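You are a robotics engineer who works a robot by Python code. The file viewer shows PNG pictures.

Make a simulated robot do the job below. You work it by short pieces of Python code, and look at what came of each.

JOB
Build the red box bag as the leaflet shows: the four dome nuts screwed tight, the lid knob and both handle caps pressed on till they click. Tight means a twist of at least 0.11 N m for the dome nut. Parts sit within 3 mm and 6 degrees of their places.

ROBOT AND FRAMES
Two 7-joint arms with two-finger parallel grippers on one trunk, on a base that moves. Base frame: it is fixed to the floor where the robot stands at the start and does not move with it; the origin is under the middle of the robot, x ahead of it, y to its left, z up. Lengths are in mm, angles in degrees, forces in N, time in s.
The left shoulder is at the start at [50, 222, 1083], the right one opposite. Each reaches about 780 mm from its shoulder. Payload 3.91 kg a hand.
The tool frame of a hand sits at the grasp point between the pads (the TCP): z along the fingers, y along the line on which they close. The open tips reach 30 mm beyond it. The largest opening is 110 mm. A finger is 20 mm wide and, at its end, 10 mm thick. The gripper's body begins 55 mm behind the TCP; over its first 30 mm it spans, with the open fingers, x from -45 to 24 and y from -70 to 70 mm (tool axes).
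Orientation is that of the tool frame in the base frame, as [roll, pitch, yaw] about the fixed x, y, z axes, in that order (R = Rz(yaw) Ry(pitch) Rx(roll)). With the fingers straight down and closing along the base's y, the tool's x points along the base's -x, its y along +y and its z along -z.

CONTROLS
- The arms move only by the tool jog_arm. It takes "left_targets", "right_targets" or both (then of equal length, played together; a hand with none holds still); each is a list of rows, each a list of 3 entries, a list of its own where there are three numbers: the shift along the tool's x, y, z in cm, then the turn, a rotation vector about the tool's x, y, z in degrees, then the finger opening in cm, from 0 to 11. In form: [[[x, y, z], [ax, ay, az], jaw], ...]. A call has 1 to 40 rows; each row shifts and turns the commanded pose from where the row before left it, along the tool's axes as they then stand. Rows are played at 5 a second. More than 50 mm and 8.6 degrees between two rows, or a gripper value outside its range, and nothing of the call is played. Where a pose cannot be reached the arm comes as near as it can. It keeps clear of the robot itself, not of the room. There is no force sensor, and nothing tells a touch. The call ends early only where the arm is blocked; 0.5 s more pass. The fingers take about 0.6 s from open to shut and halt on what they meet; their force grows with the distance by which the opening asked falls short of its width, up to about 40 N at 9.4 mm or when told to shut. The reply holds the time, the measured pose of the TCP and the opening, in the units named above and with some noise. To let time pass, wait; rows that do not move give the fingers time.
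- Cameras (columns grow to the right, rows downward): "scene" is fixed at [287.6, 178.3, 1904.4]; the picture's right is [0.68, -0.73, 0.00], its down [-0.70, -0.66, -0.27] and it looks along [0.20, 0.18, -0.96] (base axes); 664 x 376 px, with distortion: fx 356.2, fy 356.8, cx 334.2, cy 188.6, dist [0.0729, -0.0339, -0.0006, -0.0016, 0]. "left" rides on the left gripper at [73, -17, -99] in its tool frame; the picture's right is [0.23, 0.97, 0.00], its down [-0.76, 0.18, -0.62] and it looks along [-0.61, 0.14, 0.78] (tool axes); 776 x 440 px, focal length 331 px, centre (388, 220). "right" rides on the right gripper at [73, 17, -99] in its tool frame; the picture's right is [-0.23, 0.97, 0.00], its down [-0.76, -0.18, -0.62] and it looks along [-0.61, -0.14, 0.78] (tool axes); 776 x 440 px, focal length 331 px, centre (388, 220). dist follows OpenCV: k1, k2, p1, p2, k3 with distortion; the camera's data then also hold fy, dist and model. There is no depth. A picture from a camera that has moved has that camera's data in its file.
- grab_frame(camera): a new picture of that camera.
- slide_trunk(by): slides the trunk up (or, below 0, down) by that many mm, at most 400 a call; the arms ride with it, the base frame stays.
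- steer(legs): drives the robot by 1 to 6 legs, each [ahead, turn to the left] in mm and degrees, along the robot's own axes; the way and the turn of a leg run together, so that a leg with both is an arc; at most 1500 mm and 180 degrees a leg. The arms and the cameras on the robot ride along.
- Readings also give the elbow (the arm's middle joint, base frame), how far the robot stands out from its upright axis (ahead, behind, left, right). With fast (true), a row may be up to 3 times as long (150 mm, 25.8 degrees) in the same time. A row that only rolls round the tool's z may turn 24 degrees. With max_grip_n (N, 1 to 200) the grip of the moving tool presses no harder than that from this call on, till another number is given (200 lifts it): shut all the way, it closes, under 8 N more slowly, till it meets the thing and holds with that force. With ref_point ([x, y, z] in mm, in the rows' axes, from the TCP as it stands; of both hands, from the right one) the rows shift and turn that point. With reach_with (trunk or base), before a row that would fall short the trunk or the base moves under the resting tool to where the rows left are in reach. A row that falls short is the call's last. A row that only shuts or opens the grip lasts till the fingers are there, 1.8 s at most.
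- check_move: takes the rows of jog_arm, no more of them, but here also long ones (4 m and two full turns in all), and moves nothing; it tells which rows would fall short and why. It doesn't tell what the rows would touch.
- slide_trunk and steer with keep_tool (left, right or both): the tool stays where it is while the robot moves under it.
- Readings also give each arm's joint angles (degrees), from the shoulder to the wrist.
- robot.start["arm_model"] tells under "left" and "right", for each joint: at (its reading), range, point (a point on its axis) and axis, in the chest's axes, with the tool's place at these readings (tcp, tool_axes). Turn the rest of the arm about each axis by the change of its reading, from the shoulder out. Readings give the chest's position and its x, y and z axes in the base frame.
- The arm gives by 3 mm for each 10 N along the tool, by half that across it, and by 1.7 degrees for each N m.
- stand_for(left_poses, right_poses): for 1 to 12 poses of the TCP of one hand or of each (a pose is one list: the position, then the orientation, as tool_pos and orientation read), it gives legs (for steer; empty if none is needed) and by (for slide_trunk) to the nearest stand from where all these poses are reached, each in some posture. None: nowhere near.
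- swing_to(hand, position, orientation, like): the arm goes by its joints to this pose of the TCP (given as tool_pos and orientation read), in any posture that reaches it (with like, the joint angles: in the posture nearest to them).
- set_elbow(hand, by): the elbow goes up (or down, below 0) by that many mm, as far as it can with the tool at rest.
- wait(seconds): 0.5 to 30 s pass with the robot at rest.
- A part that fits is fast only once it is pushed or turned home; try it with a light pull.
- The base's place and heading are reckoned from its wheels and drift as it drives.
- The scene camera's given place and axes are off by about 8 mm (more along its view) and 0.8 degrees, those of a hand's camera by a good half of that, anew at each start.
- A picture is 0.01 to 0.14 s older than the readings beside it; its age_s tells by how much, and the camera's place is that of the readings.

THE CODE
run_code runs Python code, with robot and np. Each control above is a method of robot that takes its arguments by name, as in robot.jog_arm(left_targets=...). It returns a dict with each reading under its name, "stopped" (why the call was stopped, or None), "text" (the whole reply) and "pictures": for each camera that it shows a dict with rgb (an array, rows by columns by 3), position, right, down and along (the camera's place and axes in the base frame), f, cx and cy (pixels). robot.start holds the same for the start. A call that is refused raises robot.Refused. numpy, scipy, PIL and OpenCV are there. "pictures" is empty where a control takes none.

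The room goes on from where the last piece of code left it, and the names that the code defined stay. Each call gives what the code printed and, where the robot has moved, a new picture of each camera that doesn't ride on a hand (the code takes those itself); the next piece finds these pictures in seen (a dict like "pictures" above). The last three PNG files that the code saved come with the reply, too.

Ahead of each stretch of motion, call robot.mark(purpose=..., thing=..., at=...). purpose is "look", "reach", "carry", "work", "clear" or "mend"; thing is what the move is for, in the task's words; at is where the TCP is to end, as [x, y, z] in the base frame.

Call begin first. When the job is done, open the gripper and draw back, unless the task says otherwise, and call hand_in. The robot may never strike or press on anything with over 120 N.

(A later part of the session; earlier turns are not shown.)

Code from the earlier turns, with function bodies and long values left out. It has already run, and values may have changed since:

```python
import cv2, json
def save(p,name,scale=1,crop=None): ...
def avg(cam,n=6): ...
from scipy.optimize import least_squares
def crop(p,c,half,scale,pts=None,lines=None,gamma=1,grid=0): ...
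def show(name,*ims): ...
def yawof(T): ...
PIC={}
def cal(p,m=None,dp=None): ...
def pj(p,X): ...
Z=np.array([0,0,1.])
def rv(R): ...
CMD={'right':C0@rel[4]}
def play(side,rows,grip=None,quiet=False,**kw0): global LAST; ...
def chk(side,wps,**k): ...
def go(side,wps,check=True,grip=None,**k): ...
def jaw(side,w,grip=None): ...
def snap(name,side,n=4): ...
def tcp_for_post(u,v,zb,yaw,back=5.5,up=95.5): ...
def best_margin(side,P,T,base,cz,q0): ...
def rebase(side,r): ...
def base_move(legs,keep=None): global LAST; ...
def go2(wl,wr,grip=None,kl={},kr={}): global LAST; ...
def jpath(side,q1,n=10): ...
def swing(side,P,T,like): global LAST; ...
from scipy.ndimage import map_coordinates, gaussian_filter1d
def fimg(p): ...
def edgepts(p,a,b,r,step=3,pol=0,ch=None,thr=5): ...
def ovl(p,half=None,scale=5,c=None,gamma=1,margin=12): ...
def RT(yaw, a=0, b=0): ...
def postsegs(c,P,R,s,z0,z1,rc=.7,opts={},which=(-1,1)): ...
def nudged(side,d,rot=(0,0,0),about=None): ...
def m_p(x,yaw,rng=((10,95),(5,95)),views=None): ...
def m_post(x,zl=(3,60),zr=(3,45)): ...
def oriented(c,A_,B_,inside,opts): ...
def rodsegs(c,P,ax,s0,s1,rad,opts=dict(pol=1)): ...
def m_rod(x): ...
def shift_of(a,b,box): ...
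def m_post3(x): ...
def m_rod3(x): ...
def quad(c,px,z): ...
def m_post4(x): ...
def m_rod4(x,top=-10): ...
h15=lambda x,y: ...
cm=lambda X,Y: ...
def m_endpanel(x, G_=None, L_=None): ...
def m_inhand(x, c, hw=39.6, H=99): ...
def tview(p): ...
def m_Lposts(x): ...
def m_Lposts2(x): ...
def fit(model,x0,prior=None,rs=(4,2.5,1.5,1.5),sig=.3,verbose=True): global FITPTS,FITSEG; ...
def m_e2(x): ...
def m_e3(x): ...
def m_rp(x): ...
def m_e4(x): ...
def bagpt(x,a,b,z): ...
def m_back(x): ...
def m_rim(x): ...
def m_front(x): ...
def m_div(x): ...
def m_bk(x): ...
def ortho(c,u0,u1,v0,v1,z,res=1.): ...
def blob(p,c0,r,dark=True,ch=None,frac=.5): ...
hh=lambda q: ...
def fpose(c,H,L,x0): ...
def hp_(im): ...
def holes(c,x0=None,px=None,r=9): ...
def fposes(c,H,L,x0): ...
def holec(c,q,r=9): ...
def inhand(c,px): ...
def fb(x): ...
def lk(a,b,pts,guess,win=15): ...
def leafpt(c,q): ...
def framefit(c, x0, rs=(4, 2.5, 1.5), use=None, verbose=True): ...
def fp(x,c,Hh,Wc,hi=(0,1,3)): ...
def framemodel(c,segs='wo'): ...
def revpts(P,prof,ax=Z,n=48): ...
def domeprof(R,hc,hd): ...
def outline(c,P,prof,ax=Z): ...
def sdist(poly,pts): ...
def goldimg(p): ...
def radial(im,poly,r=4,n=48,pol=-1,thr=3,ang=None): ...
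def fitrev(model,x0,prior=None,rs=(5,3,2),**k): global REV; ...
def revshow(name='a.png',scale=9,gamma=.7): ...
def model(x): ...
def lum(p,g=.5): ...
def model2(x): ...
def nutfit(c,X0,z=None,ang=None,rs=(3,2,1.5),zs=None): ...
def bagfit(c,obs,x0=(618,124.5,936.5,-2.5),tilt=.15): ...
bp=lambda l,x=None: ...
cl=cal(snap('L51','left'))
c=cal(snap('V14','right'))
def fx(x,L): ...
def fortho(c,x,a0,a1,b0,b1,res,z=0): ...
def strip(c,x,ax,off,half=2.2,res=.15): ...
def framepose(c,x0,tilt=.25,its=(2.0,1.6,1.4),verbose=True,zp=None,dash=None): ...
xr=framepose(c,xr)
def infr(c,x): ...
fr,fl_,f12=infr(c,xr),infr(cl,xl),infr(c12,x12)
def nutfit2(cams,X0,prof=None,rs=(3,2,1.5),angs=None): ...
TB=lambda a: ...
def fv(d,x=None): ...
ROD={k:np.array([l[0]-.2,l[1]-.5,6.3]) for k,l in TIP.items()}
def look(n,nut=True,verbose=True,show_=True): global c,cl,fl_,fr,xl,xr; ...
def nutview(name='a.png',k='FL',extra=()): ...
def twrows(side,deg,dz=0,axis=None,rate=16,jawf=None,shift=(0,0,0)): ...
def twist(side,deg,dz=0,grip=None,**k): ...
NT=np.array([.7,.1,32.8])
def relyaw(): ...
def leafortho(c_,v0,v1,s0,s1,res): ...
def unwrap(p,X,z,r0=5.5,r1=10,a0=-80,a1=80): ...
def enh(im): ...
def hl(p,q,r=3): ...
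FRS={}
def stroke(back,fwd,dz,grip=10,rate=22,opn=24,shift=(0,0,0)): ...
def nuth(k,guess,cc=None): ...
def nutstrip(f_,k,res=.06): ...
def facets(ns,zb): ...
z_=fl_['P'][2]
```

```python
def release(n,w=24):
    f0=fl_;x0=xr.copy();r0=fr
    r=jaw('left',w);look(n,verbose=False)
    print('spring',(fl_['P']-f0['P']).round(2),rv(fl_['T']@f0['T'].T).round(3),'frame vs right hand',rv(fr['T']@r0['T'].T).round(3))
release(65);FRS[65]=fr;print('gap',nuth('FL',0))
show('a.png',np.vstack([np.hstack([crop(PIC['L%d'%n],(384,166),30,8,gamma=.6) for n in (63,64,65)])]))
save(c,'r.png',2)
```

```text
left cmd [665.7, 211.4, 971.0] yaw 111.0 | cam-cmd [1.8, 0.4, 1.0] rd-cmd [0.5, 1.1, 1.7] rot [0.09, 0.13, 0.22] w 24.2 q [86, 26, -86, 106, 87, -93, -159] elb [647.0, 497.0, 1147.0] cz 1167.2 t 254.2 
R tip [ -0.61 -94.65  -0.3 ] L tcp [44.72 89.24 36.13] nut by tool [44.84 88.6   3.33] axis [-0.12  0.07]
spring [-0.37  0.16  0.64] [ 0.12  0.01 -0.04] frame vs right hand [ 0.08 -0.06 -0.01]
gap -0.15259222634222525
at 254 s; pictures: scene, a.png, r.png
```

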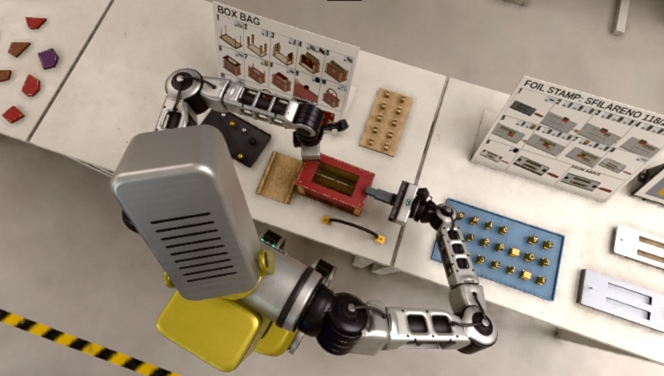

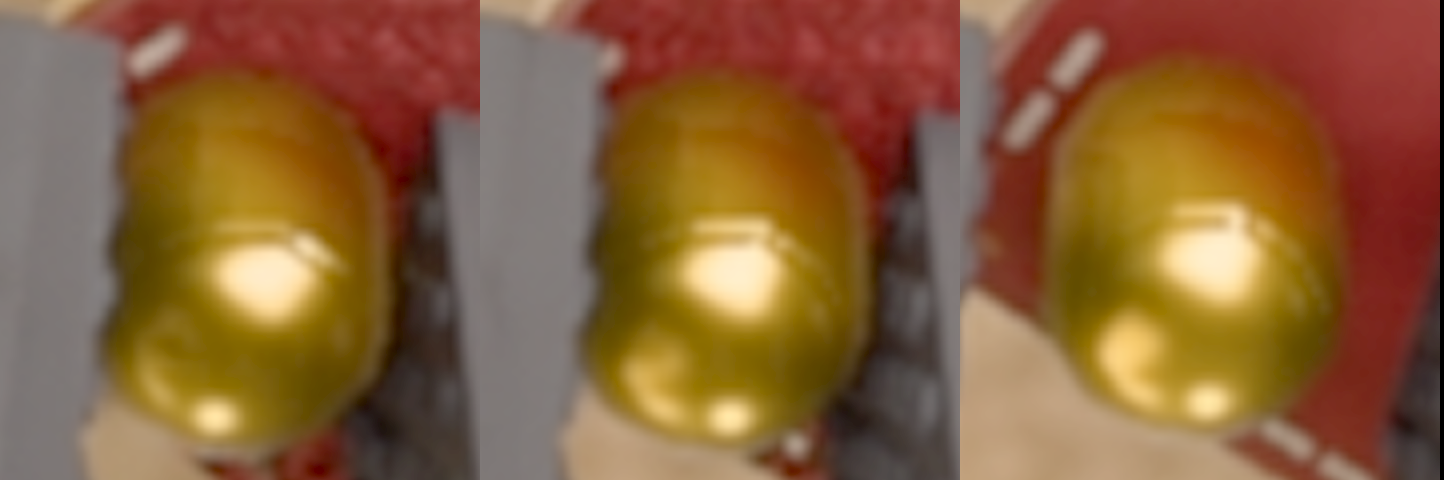

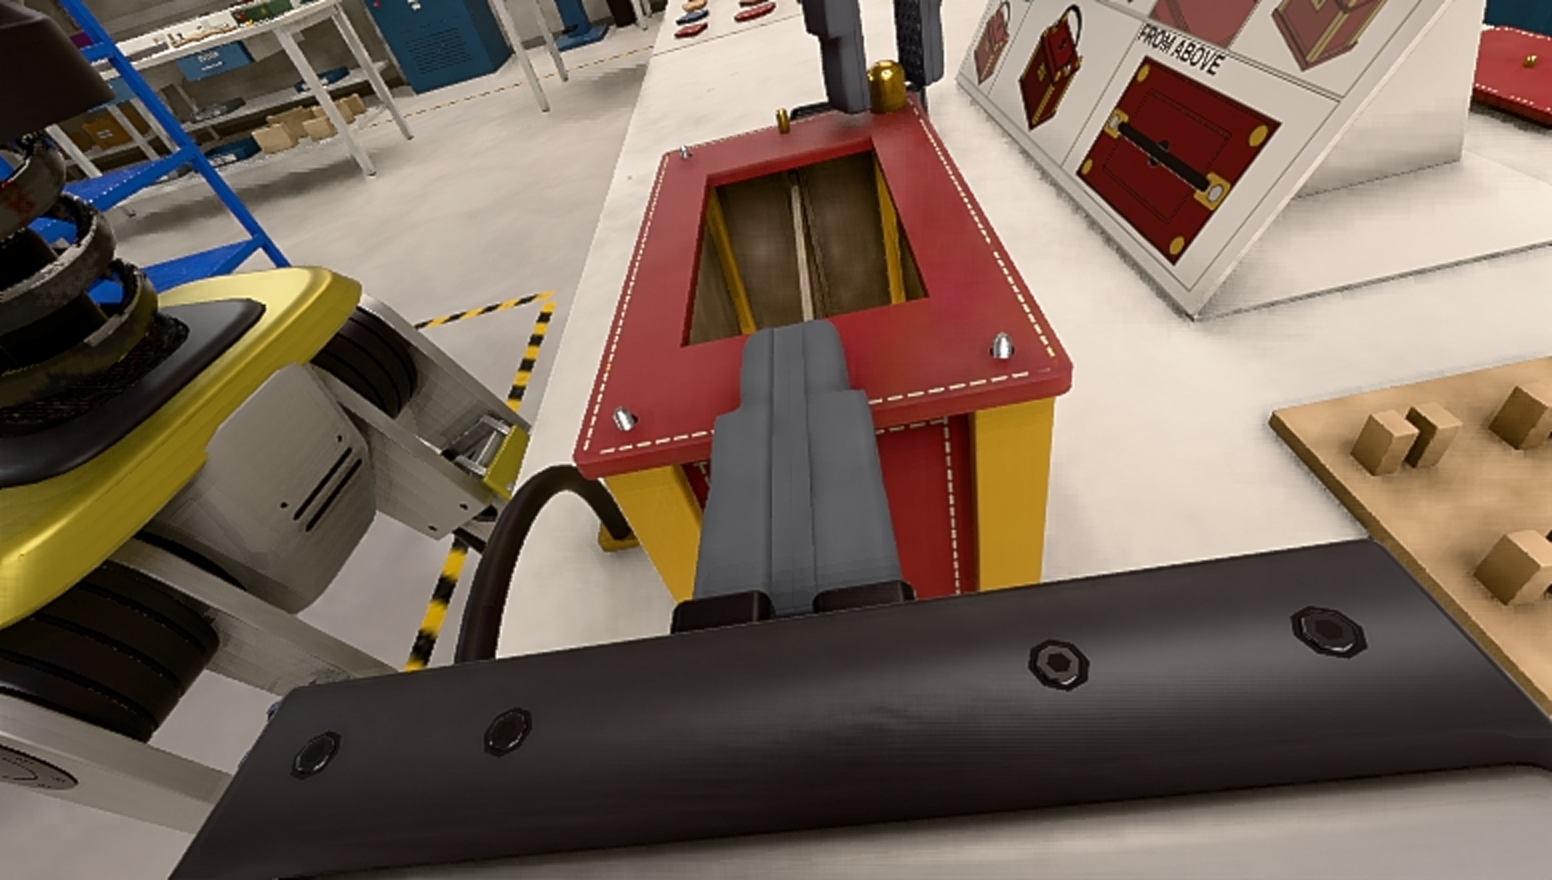

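```python
show('a.png',*[np.vstack([crop(PIC['V%d'%n],(501,172),14,9,gamma=.7),crop(PIC['V%d'%n],(311,208),14,9,gamma=.7),crop(PIC['V%d'%n],(342,76),14,9,gamma=.7),crop(PIC['V%d'%n],(528,195),14,9,gamma=.7)]) for n in (56,60,61,62,63,64,65)])
save(cl,'l.png',2)
```

```text
at 254 s; pictures: a.png, l.png
```

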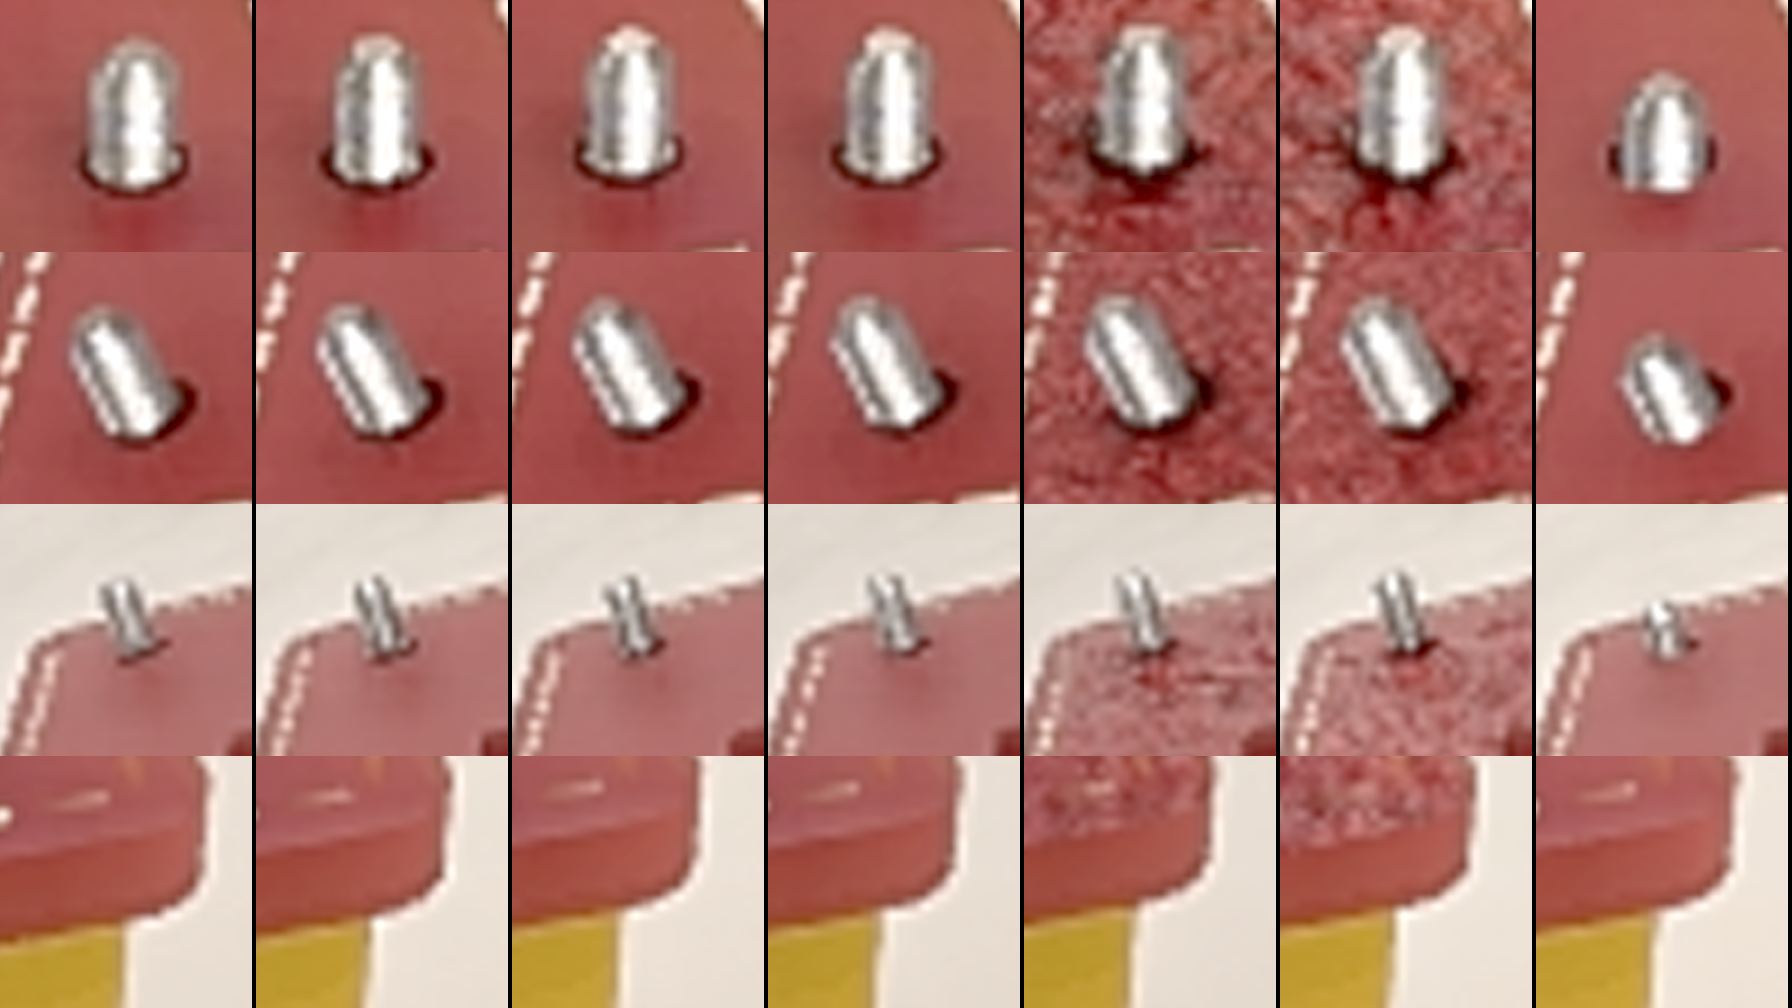

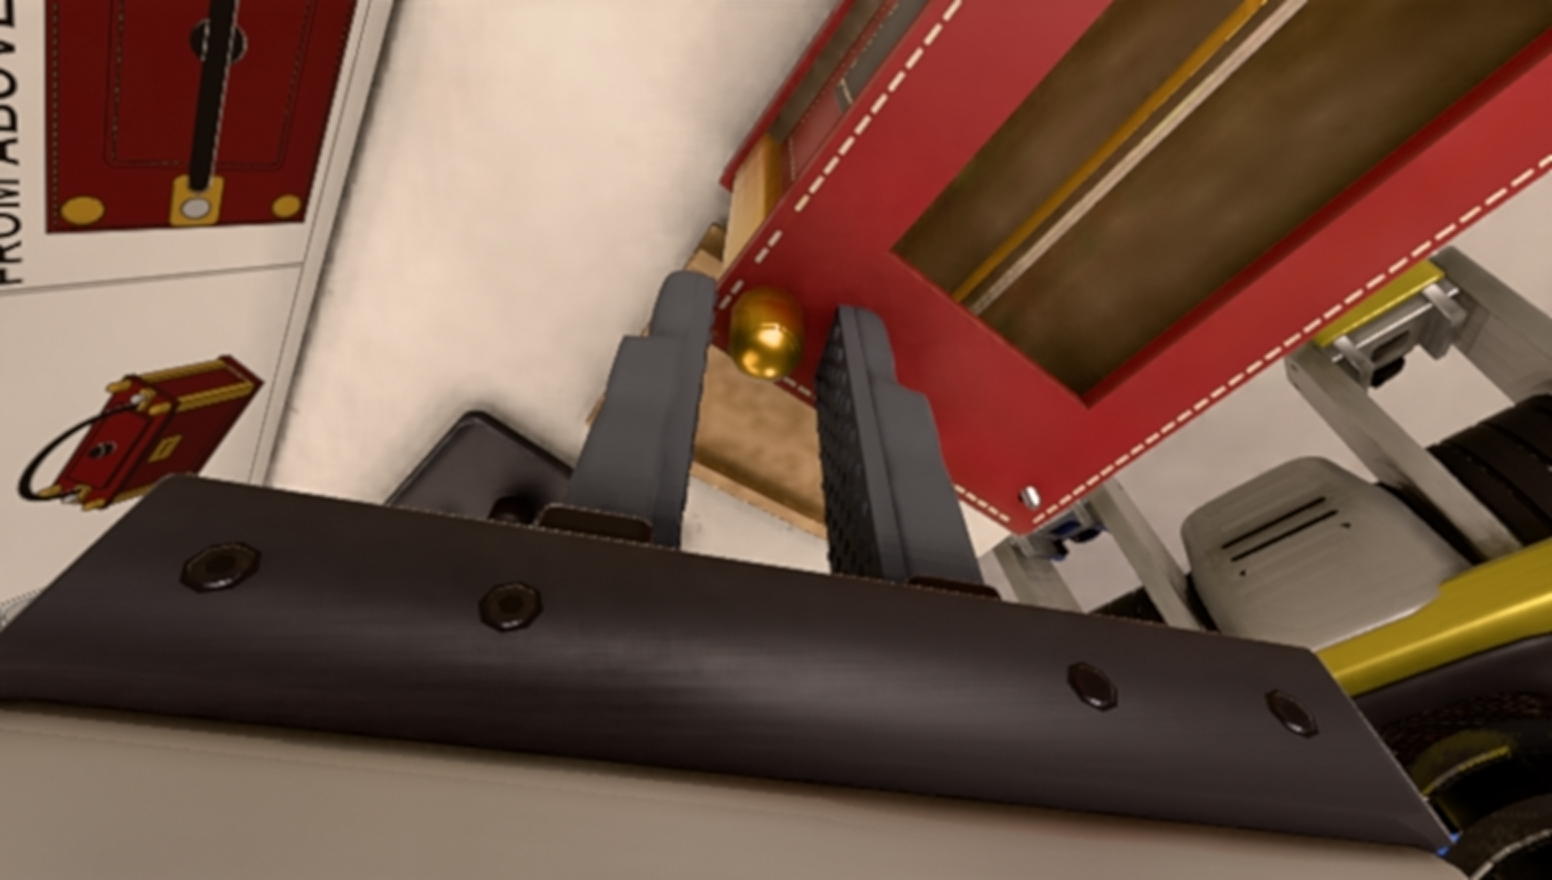

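```python
def facet(p,z0=None,verbose=False):
    t=tview(p);G=p['rgb'][...,1].astype(float);Rr=p['rgb'][...,0].astype(float)
    best=[]
    # bottom rim (image top) against the red frame, in tool axes
    z=z0 or 34.;aa=np.radians(np.arange(-56,57,2.));rr=np.arange(5,11,.04)
    def prof(z,aa,rr,im):
        A,R_=np.meshgrid(aa,rr,indexing='ij');q=pj(t,np.stack([NT[0]+R_*np.cos(A),NT[1]+R_*np.sin(A),R_*0+z],-1));return map_coordinates(im,[q[...,1],q[...,0]],order=3)
    g=-gaussian_filter1d(prof(z,aa,rr,G),7,axis=1,order=1)
    k0=np.argmax(gaussian_filter1d(g[15:-15].mean(0),4));lo,hi=max(k0-30,1),min(k0+30,len(rr)-1);k=lo+np.argmax(g[:,lo:hi],1);r_=rr[k];w=np.sqrt(np.clip(g[np.arange(len(k)),k]/np.median(g[np.arange(len(k)),k]),0,1))
    A=np.stack([aa*0+1,np.cos(aa),np.sin(aa),np.cos(12*aa),np.sin(12*aa)],1)
    s=least_squares(lambda x:(A@x-r_)*w/.08,np.linalg.lstsq(A,r_,rcond=None)[0],loss='cauchy');x=s.x
    return round(np.degrees(np.arctan2(x[4],x[3]))/12%30,1),round(np.hypot(x[3],x[4]),2),round(np.median(abs(s.fun))*.08,3),round(x[0]+x[1],2)
for n in range(52,66): 
    p=PIC['L%d'%n];y=yawof(p['cmd'][:3,:3]);f=facet(p);print(n,round(y),p['w'],f,'world phase',round((f[0]-y)%30,1))
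```

```text
52 70 15.2 (np.float64(29.0), np.float64(0.1), np.float64(0.04), np.float64(7.06)) world phase 19.0
53 70 15.2 (np.float64(3.0), np.float64(0.11), np.float64(0.061), np.float64(7.06)) world phase 23.0
54 -110 15.2 (np.float64(0.9), np.float64(0.09), np.float64(0.032), np.float64(7.25)) world phase 20.9
55 110 15.2 (np.float64(27.8), np.float64(0.07), np.float64(0.029), np.float64(7.34)) world phase 7.8
56 110 24.3 (np.float64(21.6), np.float64(0.09), np.float64(0.032), np.float64(6.73)) world phase 1.6
57 110 15.3 (np.float64(1.7), np.float64(0.09), np.float64(0.039), np.float64(7.95)) world phase 11.7
58 -175 15.1 (np.float64(28.7), np.float64(0.1), np.float64(0.019), np.float64(7.92)) world phase 23.7
59 105 15.7 (np.float64(10.4), np.float64(0.11), np.float64(0.067), np.float64(6.8)) world phase 25.4
60 105 15.0 (np.float64(4.2), np.float64(0.12), np.float64(0.05), np.float64(6.22)) world phase 19.2
61 105 15.0 (np.float64(27.6), np.float64(0.07), np.float64(0.048), np.float64(7.84)) world phase 12.6
62 105 14.9 (np.float64(9.8), np.float64(0.01), np.float64(0.074), np.float64(8.79)) world phase 24.8
63 126 15.2 (np.float64(7.0), np.float64(0.09), np.float64(0.055), np.float64(7.18)) world phase 1.0
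64 111 15.2 (np.float64(7.5), np.float64(0.19), np.float64(0.083), np.float64(7.15)) world phase 16.5
65 111 24.2 (np.float64(8.5), np.float64(0.07), np.float64(0.048), np.float64(8.1)) world phase 17.5
at 254 s; pictures: none, as the robot has not moved
```

```python
def sliptest(n,deg=15,k='FL'):
    look(n,verbose=False);f0=facet(PIC['L%d'%n]);g0=nuth(k,0);y0=relyaw();FRS[n]=fr;b0=xr[3]
    twist('left',deg,0,rate=8)
    look(n+1,verbose=False);f1=facet(PIC['L%d'%(n+1)]);FRS[n+1]=fr
    print('facet',f0,f1,'slip',round((f1[0]-f0[0]+15)%30-15,1),'gap',round(g0,2),round(nuth(k,0),2),'relyaw',round(y0,2),round(relyaw(),2),'bag yaw',b0.round(2),xr[3].round(2))
r=stroke(320,150,.1,grip=18,shift=(0,0,-1.2))
sliptest(66)
show('a.png',np.vstack([np.hstack([crop(PIC['L%d'%n],(384,166),30,8,gamma=.6) for n in (66,67)])]),np.vstack([crop(PIC['V%d'%n],(501,172),14,8,gamma=.7) for n in (66,67)]))
```

```text
left cmd [665.9, 210.0, 969.7] yaw -79.0 | cam-cmd [1.9, 2.6, 1.7] rd-cmd [2.2, 2.0, -0.7] rot [-0.04, -0.29, 0.04] w 14.9 q [84, 26, -84, 106, 85, -95, 11] elb [644.0, 496.0, 1136.0] cz 1164.3 t 260.7 
R tip [ -0.36 -94.68  -0.3 ] L tcp [44.65 88.64 33.97] nut by tool [44.79 89.35  1.17] axis [0.36 0.01]
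left cmd [665.7, 210.0, 969.7] yaw -94.0 | cam-cmd [0.9, 2.9, 1.1] rd-cmd [0.9, 2.1, 0.8] rot [-0.02, -0.26, 0.32] w 14.9 q [84, 26, -84, 106, 85, -95, -4] elb [644.0, 496.0, 1136.0] cz 1164.4 t 261.6 
R tip [ -0.42 -94.59  -0.29] L tcp [44.31 88.66 34.12] nut by tool [44.74 89.38  1.32] axis [0.58 0.03]
facet (np.float64(10.6), np.float64(0.13), np.float64(0.063), np.float64(7.85)) (np.float64(9.7), np.float64(0.12), np.float64(0.06), np.float64(7.79)) slip -0.9 gap -0.22 -0.17 relyaw 0.44 1.03 bag yaw -2.56 -2.42
at 262 s; pictures: scene, a.png
```

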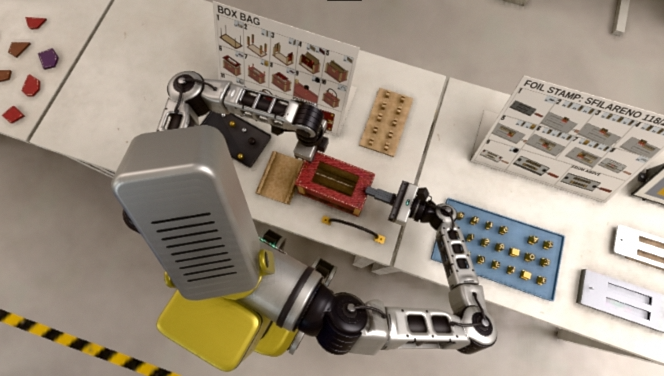

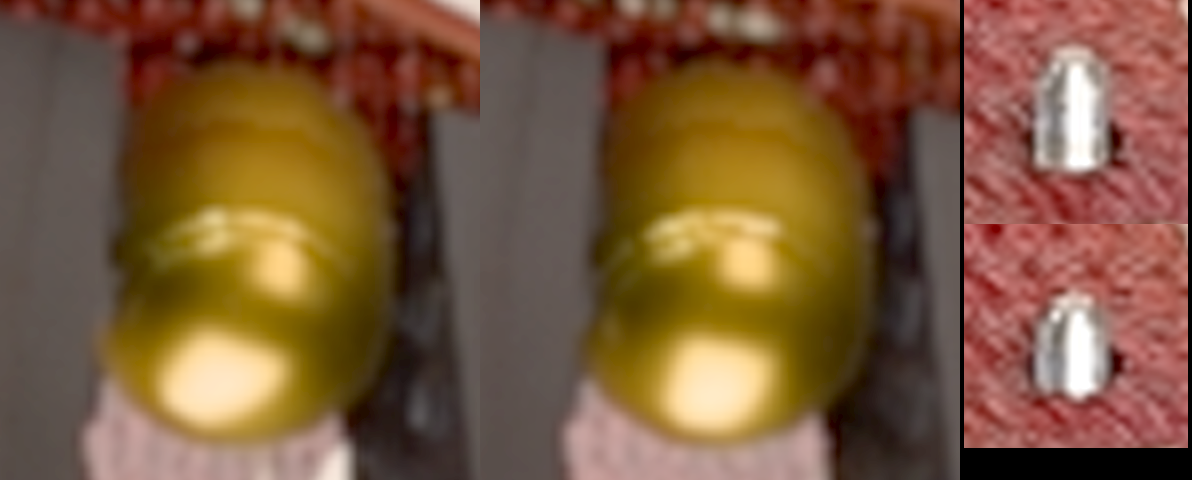

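```python
r=twist('left',15,0,rate=8,grip=10)
look(68,verbose=False);FRS[68]=fr
print(facet(PIC['L67']),facet(PIC['L68']),nuth('FL',0),relyaw(),xr[3])
show('a.png',np.hstack([crop(PIC['L%d'%n],(384,166),28,10,gamma=.6) for n in (66,67,68)]),np.vstack([crop(PIC['V%d'%n],(501,172),14,8,gamma=.7) for n in (67,68)]))
```

```text
left cmd [665.5, 210.1, 969.7] yaw -109.0 | cam-cmd [-0.1, 2.3, 0.7] rd-cmd [1.0, 2.0, 0.7] rot [0.17, -0.24, 0.25] w 14.9 q [84, 26, -84, 106, 86, -95, -19] elb [644.0, 496.0, 1136.0] cz 1164.3 t 262.5 
R tip [ -0.41 -94.62  -0.29] L tcp [44.36 88.5  33.7 ] nut by tool [44.76 89.23  0.91] axis [0.2  0.16]
(np.float64(9.7), np.float64(0.12), np.float64(0.06), np.float64(7.79)) (np.float64(9.6), np.float64(0.09), np.float64(0.102), np.float64(7.81)) -0.1837455731908797 0.6819013788811787 -2.4178535592593304
at 262 s; pictures: scene, a.png
```

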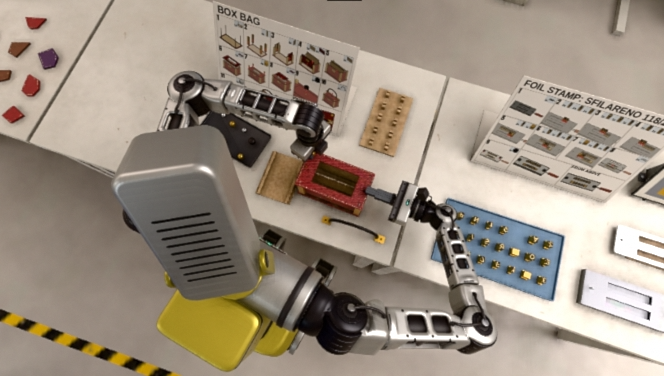

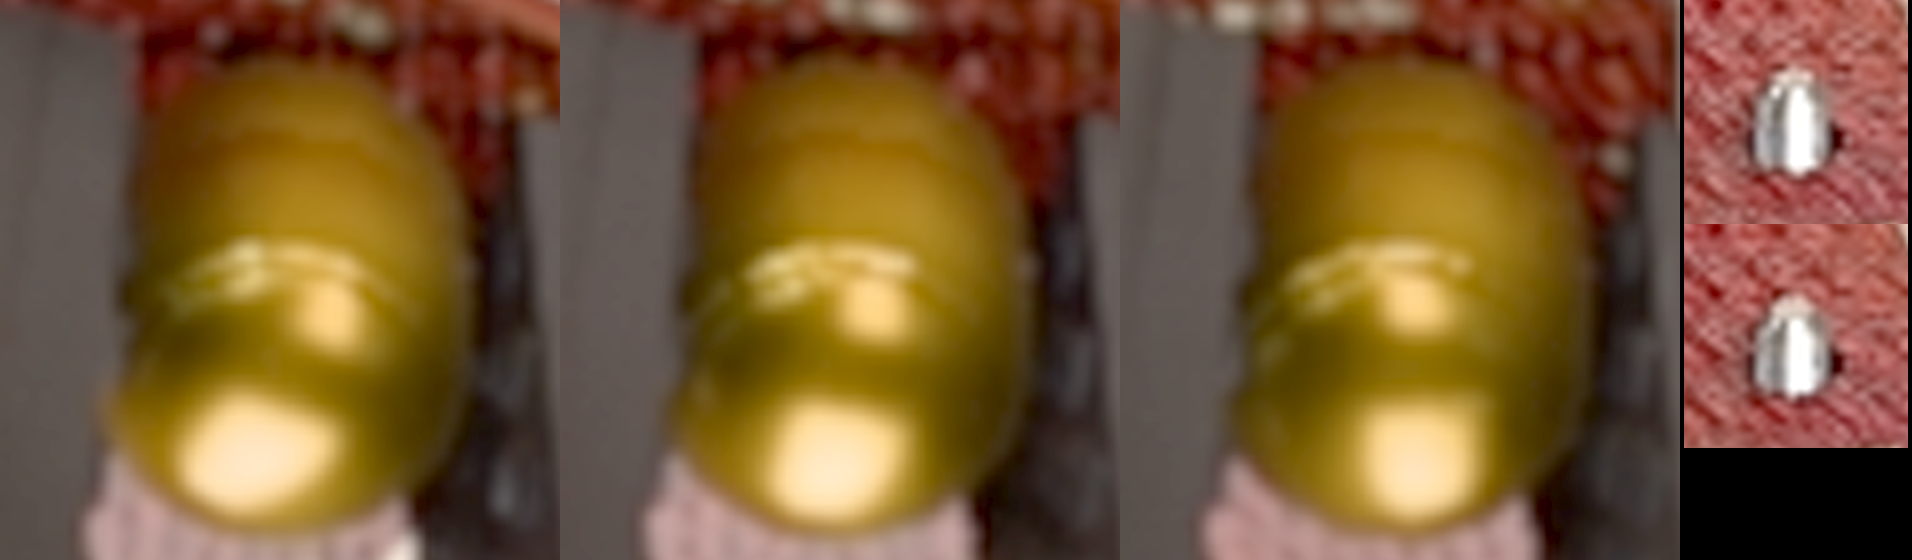

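```python
r=twist('left',15,0,rate=8,grip=5)
look(69,verbose=False);FRS[69]=fr
print(facet(PIC['L68']),facet(PIC['L69']),nuth('FL',0),relyaw(),xr[3])
show('a.png',np.hstack([crop(PIC['L%d'%n],(384,166),28,10,gamma=.6) for n in (67,68,69)]),np.vstack([crop(PIC['V%d'%n],(501,172),14,8,gamma=.7) for n in (68,69)]))
```

```text
left cmd [665.3, 210.2, 969.7] yaw -124.0 | cam-cmd [0.5, 0.7, 1.0] rd-cmd [0.9, -0.2, 1.2] rot [0.07, 0.06, 0.38] w 15.6 q [84, 25, -84, 106, 86, -95, -34] elb [646.0, 497.0, 1136.0] cz 1164.3 t 263.3 
R tip [ -0.55 -94.88  -0.29] L tcp [43.68 87.51 33.72] nut by tool [44.1  88.1   0.92] axis [-0.04  0.07]
(np.float64(9.6), np.float64(0.09), np.float64(0.102), np.float64(7.81)) (np.float64(24.3), np.float64(0.07), np.float64(0.081), np.float64(8.88)) -0.14260687108253833 0.9290827011317901 -2.4080758456387565
at 263 s; pictures: scene, a.png
```

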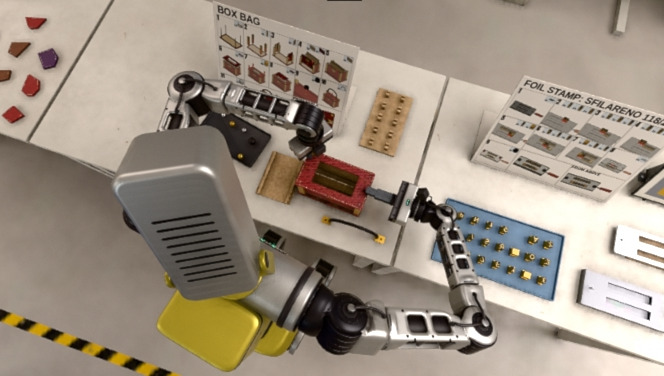

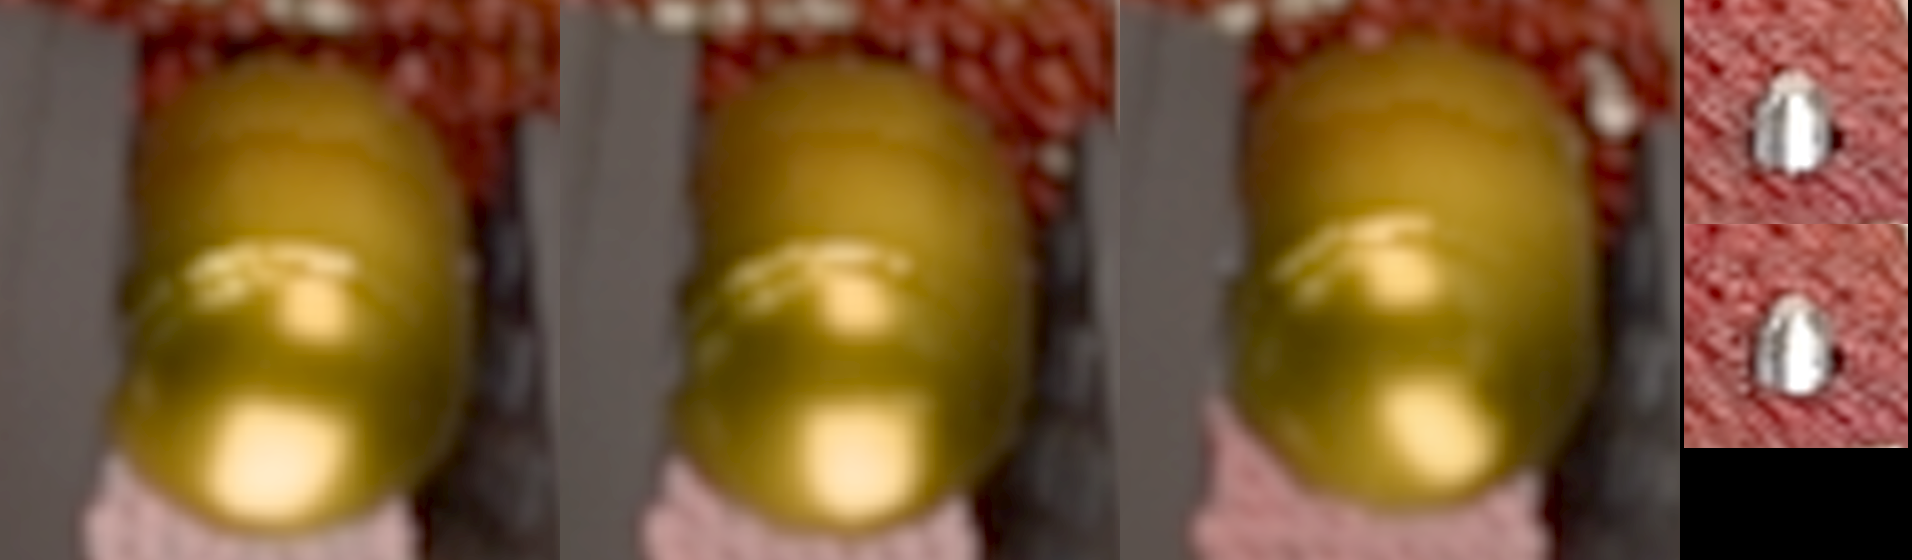

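```python
release(70)
def recentre(k,z,w=24):
    d=fv(np.r_[ROD[k][:2]-fl_['P'][:2],z-fl_['P'][2]]);print('recentre',d.round(2));return d
d=recentre('FL',34.2);NT=np.array([0,0,34.2])
M0=CMD['left'].copy();rb=twrows('left',-180,0,rate=22,shift=d);play('left',rb)
look(71,verbose=False)
play('left',[[[0,0,0],[0,0,0],0.]],13)
r=twist('left',280,.1,rate=20)
sliptest(72)
show('a.png',np.hstack([crop(PIC['L%d'%n],(384,168),28,8,gamma=.6) for n in (71,72,73)]),np.vstack([crop(PIC['V%d'%n],(501,172),14,8,gamma=.7) for n in (70,71)]),np.vstack([crop(PIC['V%d'%n],(501,172),14,8,gamma=.7) for n in (72,73)]))
```

```text
left cmd [665.3, 210.2, 969.7] yaw -124.0 | cam-cmd [0.2, 2.1, 0.9] rd-cmd [0.3, -0.2, 1.4] rot [0.07, -0.02, -0.26] w 23.8 q [84, 25, -84, 106, 86, -95, -34] elb [644.0, 499.0, 1137.0] cz 1164.3 t 264.1 
R tip [ -0.53 -94.91  -0.28] L tcp [43.1  87.48 34.1 ] nut by tool [43.58 88.07  1.3 ] axis [0.05 0.07]
spring [-0.58 -0.02  0.38] [ 0.   -0.09 -0.77] frame vs right hand [-0.03  0.03 -0.01]
recentre [1.78 1.94 0.1 ]
left cmd [667.1, 212.1, 969.8] yaw 56.0 | cam-cmd [-0.5, 0.6, 2.3] rd-cmd [0.1, 0.0, 1.8] rot [0.11, 0.16, 0.2] w 23.8 q [81, 25, -80, 106, 84, -98, 145] elb [642.0, 498.0, 1120.0] cz 1162.4 t 266.6 
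R tip [ -0.46 -94.93  -0.3 ] L tcp [45.66 89.26 35.26] nut by tool [45.58 89.32  1.06] axis [-0.13  0.11]
left cmd [667.1, 212.1, 969.8] yaw 56.0 | cam-cmd [-0.4, 0.5, 1.9] rd-cmd [-0.8, 1.1, 1.4] rot [0.06, 0.2, 0.25] w 15.5 q [81, 25, -80, 106, 84, -98, 145] elb [642.0, 498.0, 1120.0] cz 1162.4 t 267.6 
left cmd [667.1, 212.1, 969.7] yaw 136.0 | cam-cmd [0.8, 0.3, 2.6] rd-cmd [-0.4, 1.0, 1.1] rot [-0.43, 0.11, -0.25] w 15.1 q [86, 26, -86, 106, 88, -93, -135] elb [646.0, 500.0, 1145.0] cz 1159.7 t 271.0 
R tip [ -0.65 -95.98  -0.25] L tcp [45.04 89.03 35.13] nut by tool [45.04 88.82  0.93] axis [ 0.01 -0.35]
left cmd [667.1, 212.1, 969.7] yaw 121.0 | cam-cmd [0.3, -0.7, 0.0] rd-cmd [-0.7, 1.0, 1.1] rot [-0.15, 0.05, 0.01] w 15.1 q [86, 26, -86, 106, 88, -94, -149] elb [643.0, 500.0, 1146.0] cz 1159.7 t 271.8 
R tip [ -0.68 -95.7   -0.25] L tcp [44.77 89.02 35.16] nut by tool [44.82 88.93  0.96] axis [ 0.07 -0.15]
facet (np.float64(13.1), np.float64(0.09), np.float64(0.049), np.float64(7.84)) (np.float64(29.6), np.float64(0.09), np.float64(0.057), np.float64(8.19)) slip -13.5 gap 0.06 -0.49 relyaw 0.3 0.6 bag yaw -2.37 -2.38
at 272 s; pictures: scene, a.png
```

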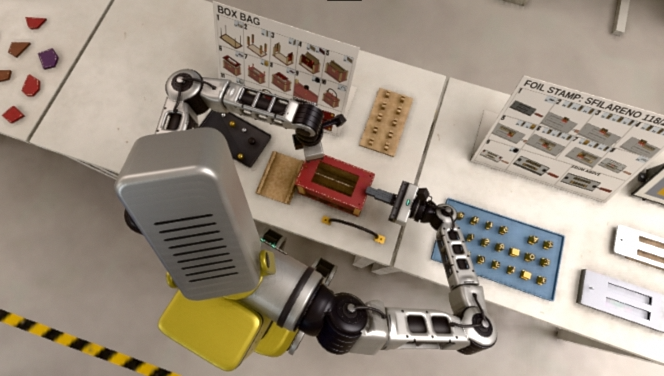

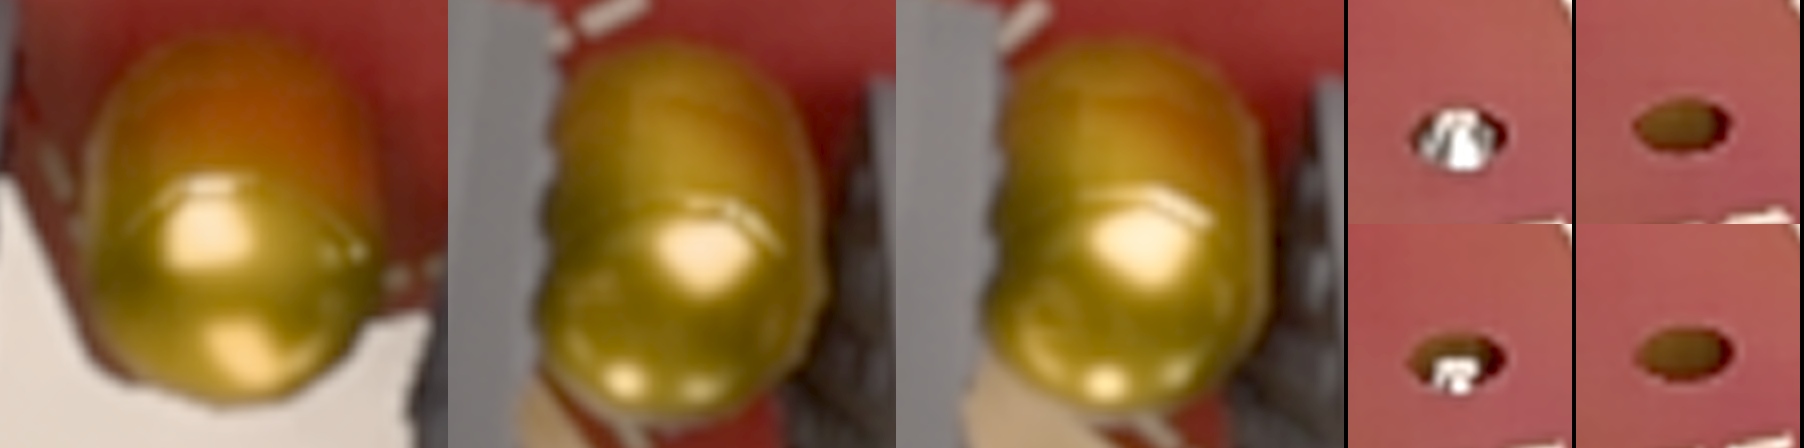

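```python
release(74)
save(c,'r.png',2);save(cl,'l.png',2)
sc=avg('scene');show('c.png',crop(sc,(335,190),(55,40),11))
```

```text
left cmd [667.1, 212.1, 969.7] yaw 121.0 | cam-cmd [0.7, 0.8, 1.3] rd-cmd [1.6, 0.4, 1.8] rot [-0.17, 0.04, -0.12] w 24.1 q [86, 26, -86, 106, 88, -94, -150] elb [643.0, 500.0, 1146.0] cz 1159.7 t 272.4 
R tip [ -0.52 -95.54  -0.24] L tcp [45.76 89.82 35.23] nut by tool [45.76 89.72  1.03] axis [ 0.01 -0.15]
spring [0.99 0.79 0.07] [-0.    0.07 -0.37] frame vs right hand [-0.02  0.01  0.01]
at 272 s; pictures: scene, r.png, l.png, c.png
```

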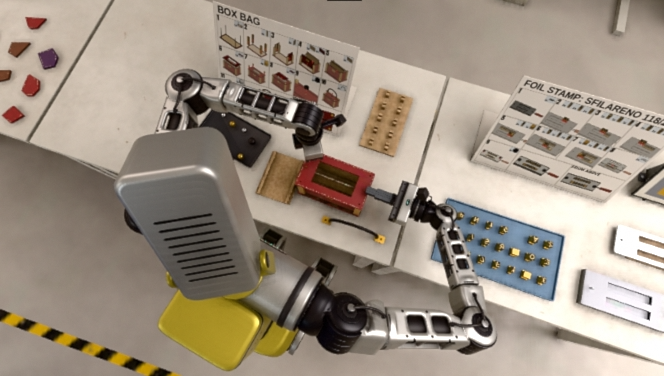

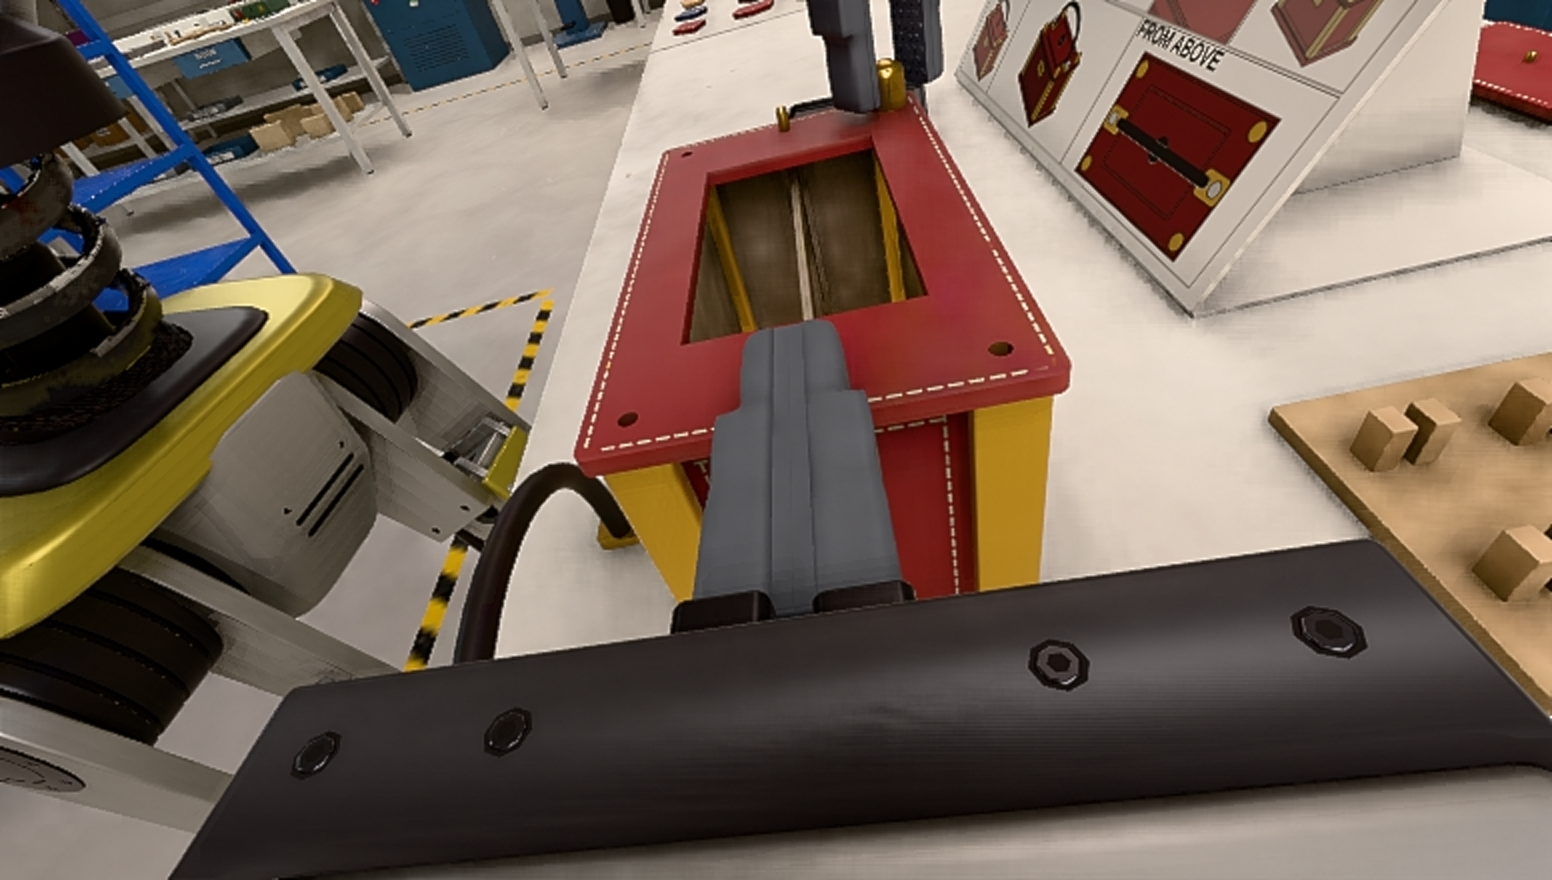

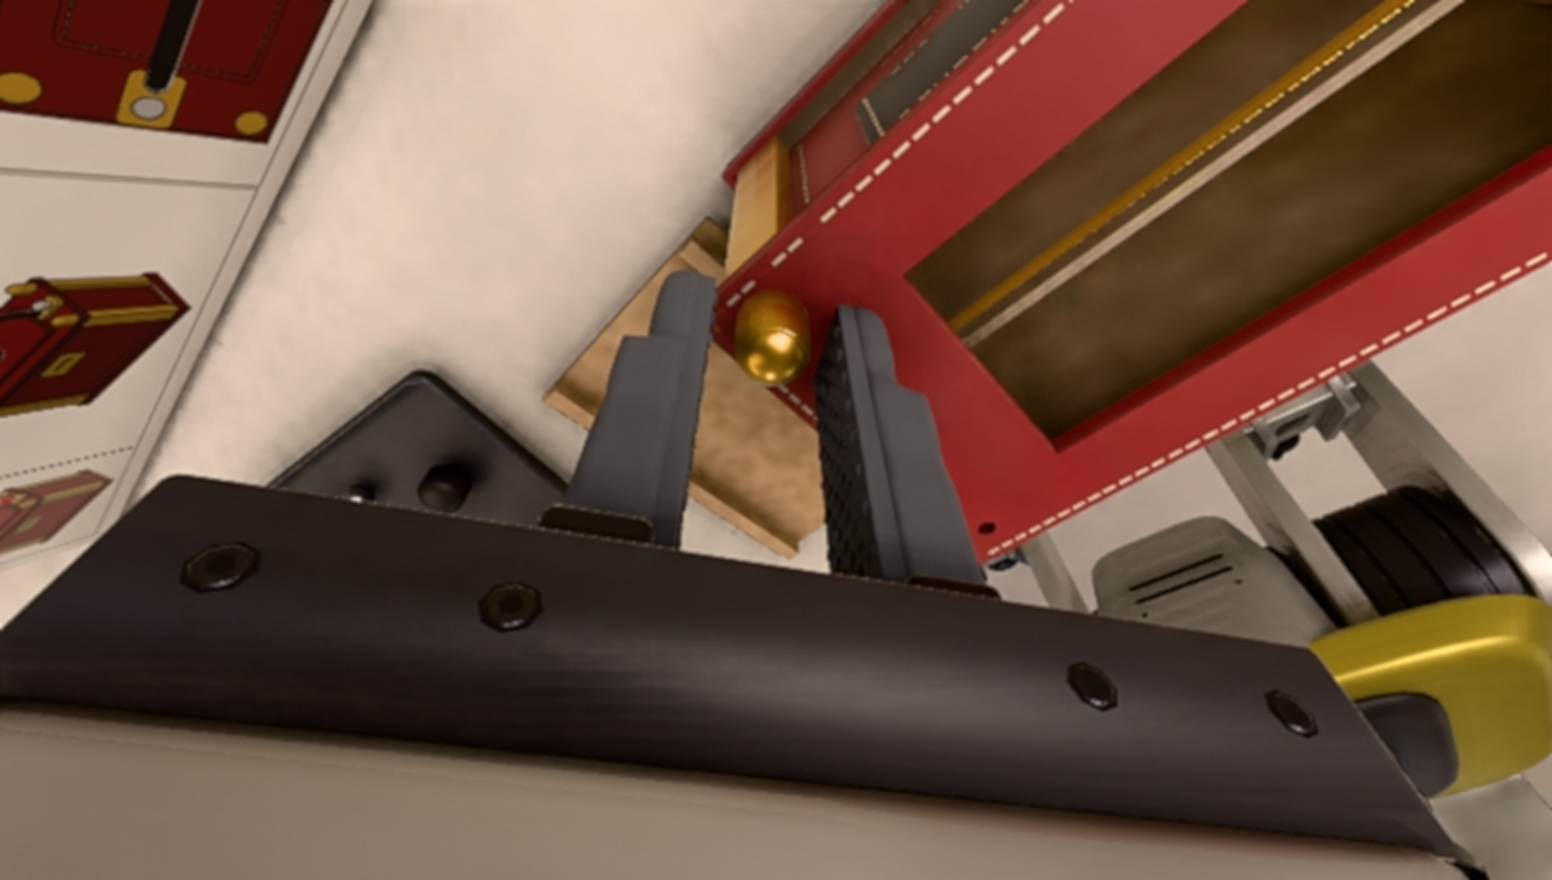

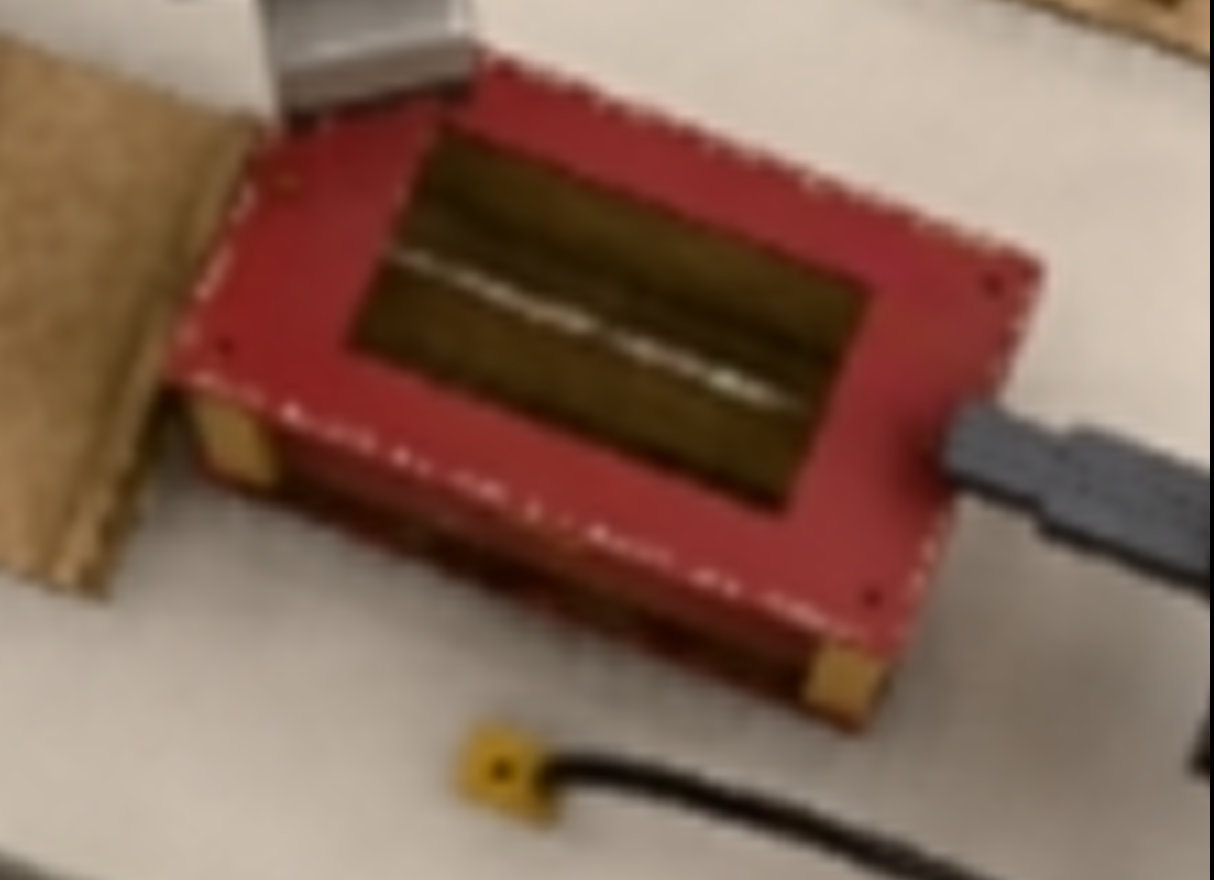

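```python
def gridded(im,u0,u1,v0,v1,res,st=20):
    im=np.ascontiguousarray(im)
    for u in range(int(np.ceil(u0/st))*st,int(u1),st):
        cv2.putText(im,str(u),(0,int((u1-u)/res)+4),0,.4,(0,255,255),1)
        for v in range(int(np.ceil(v0/st))*st,int(v1),st): cv2.circle(im,(int((v1-v)/res),int((u1-u)/res)),1,(0,255,255),-1)
    for v in range(int(np.ceil(v0/st))*st,int(v1),st): cv2.putText(im,str(v),(int((v1-v)/res)-12,10),0,.4,(0,255,255),1)
    return im
box=(580,780,380,630)
show('a.png',*[gridded((255*(ortho(cal(PIC[n]),*box,830,.35)/255.)**.7).astype(np.uint8),*box,.35) for n in ['R1','L50']])
```

```text
at 272 s; pictures: a.png
```

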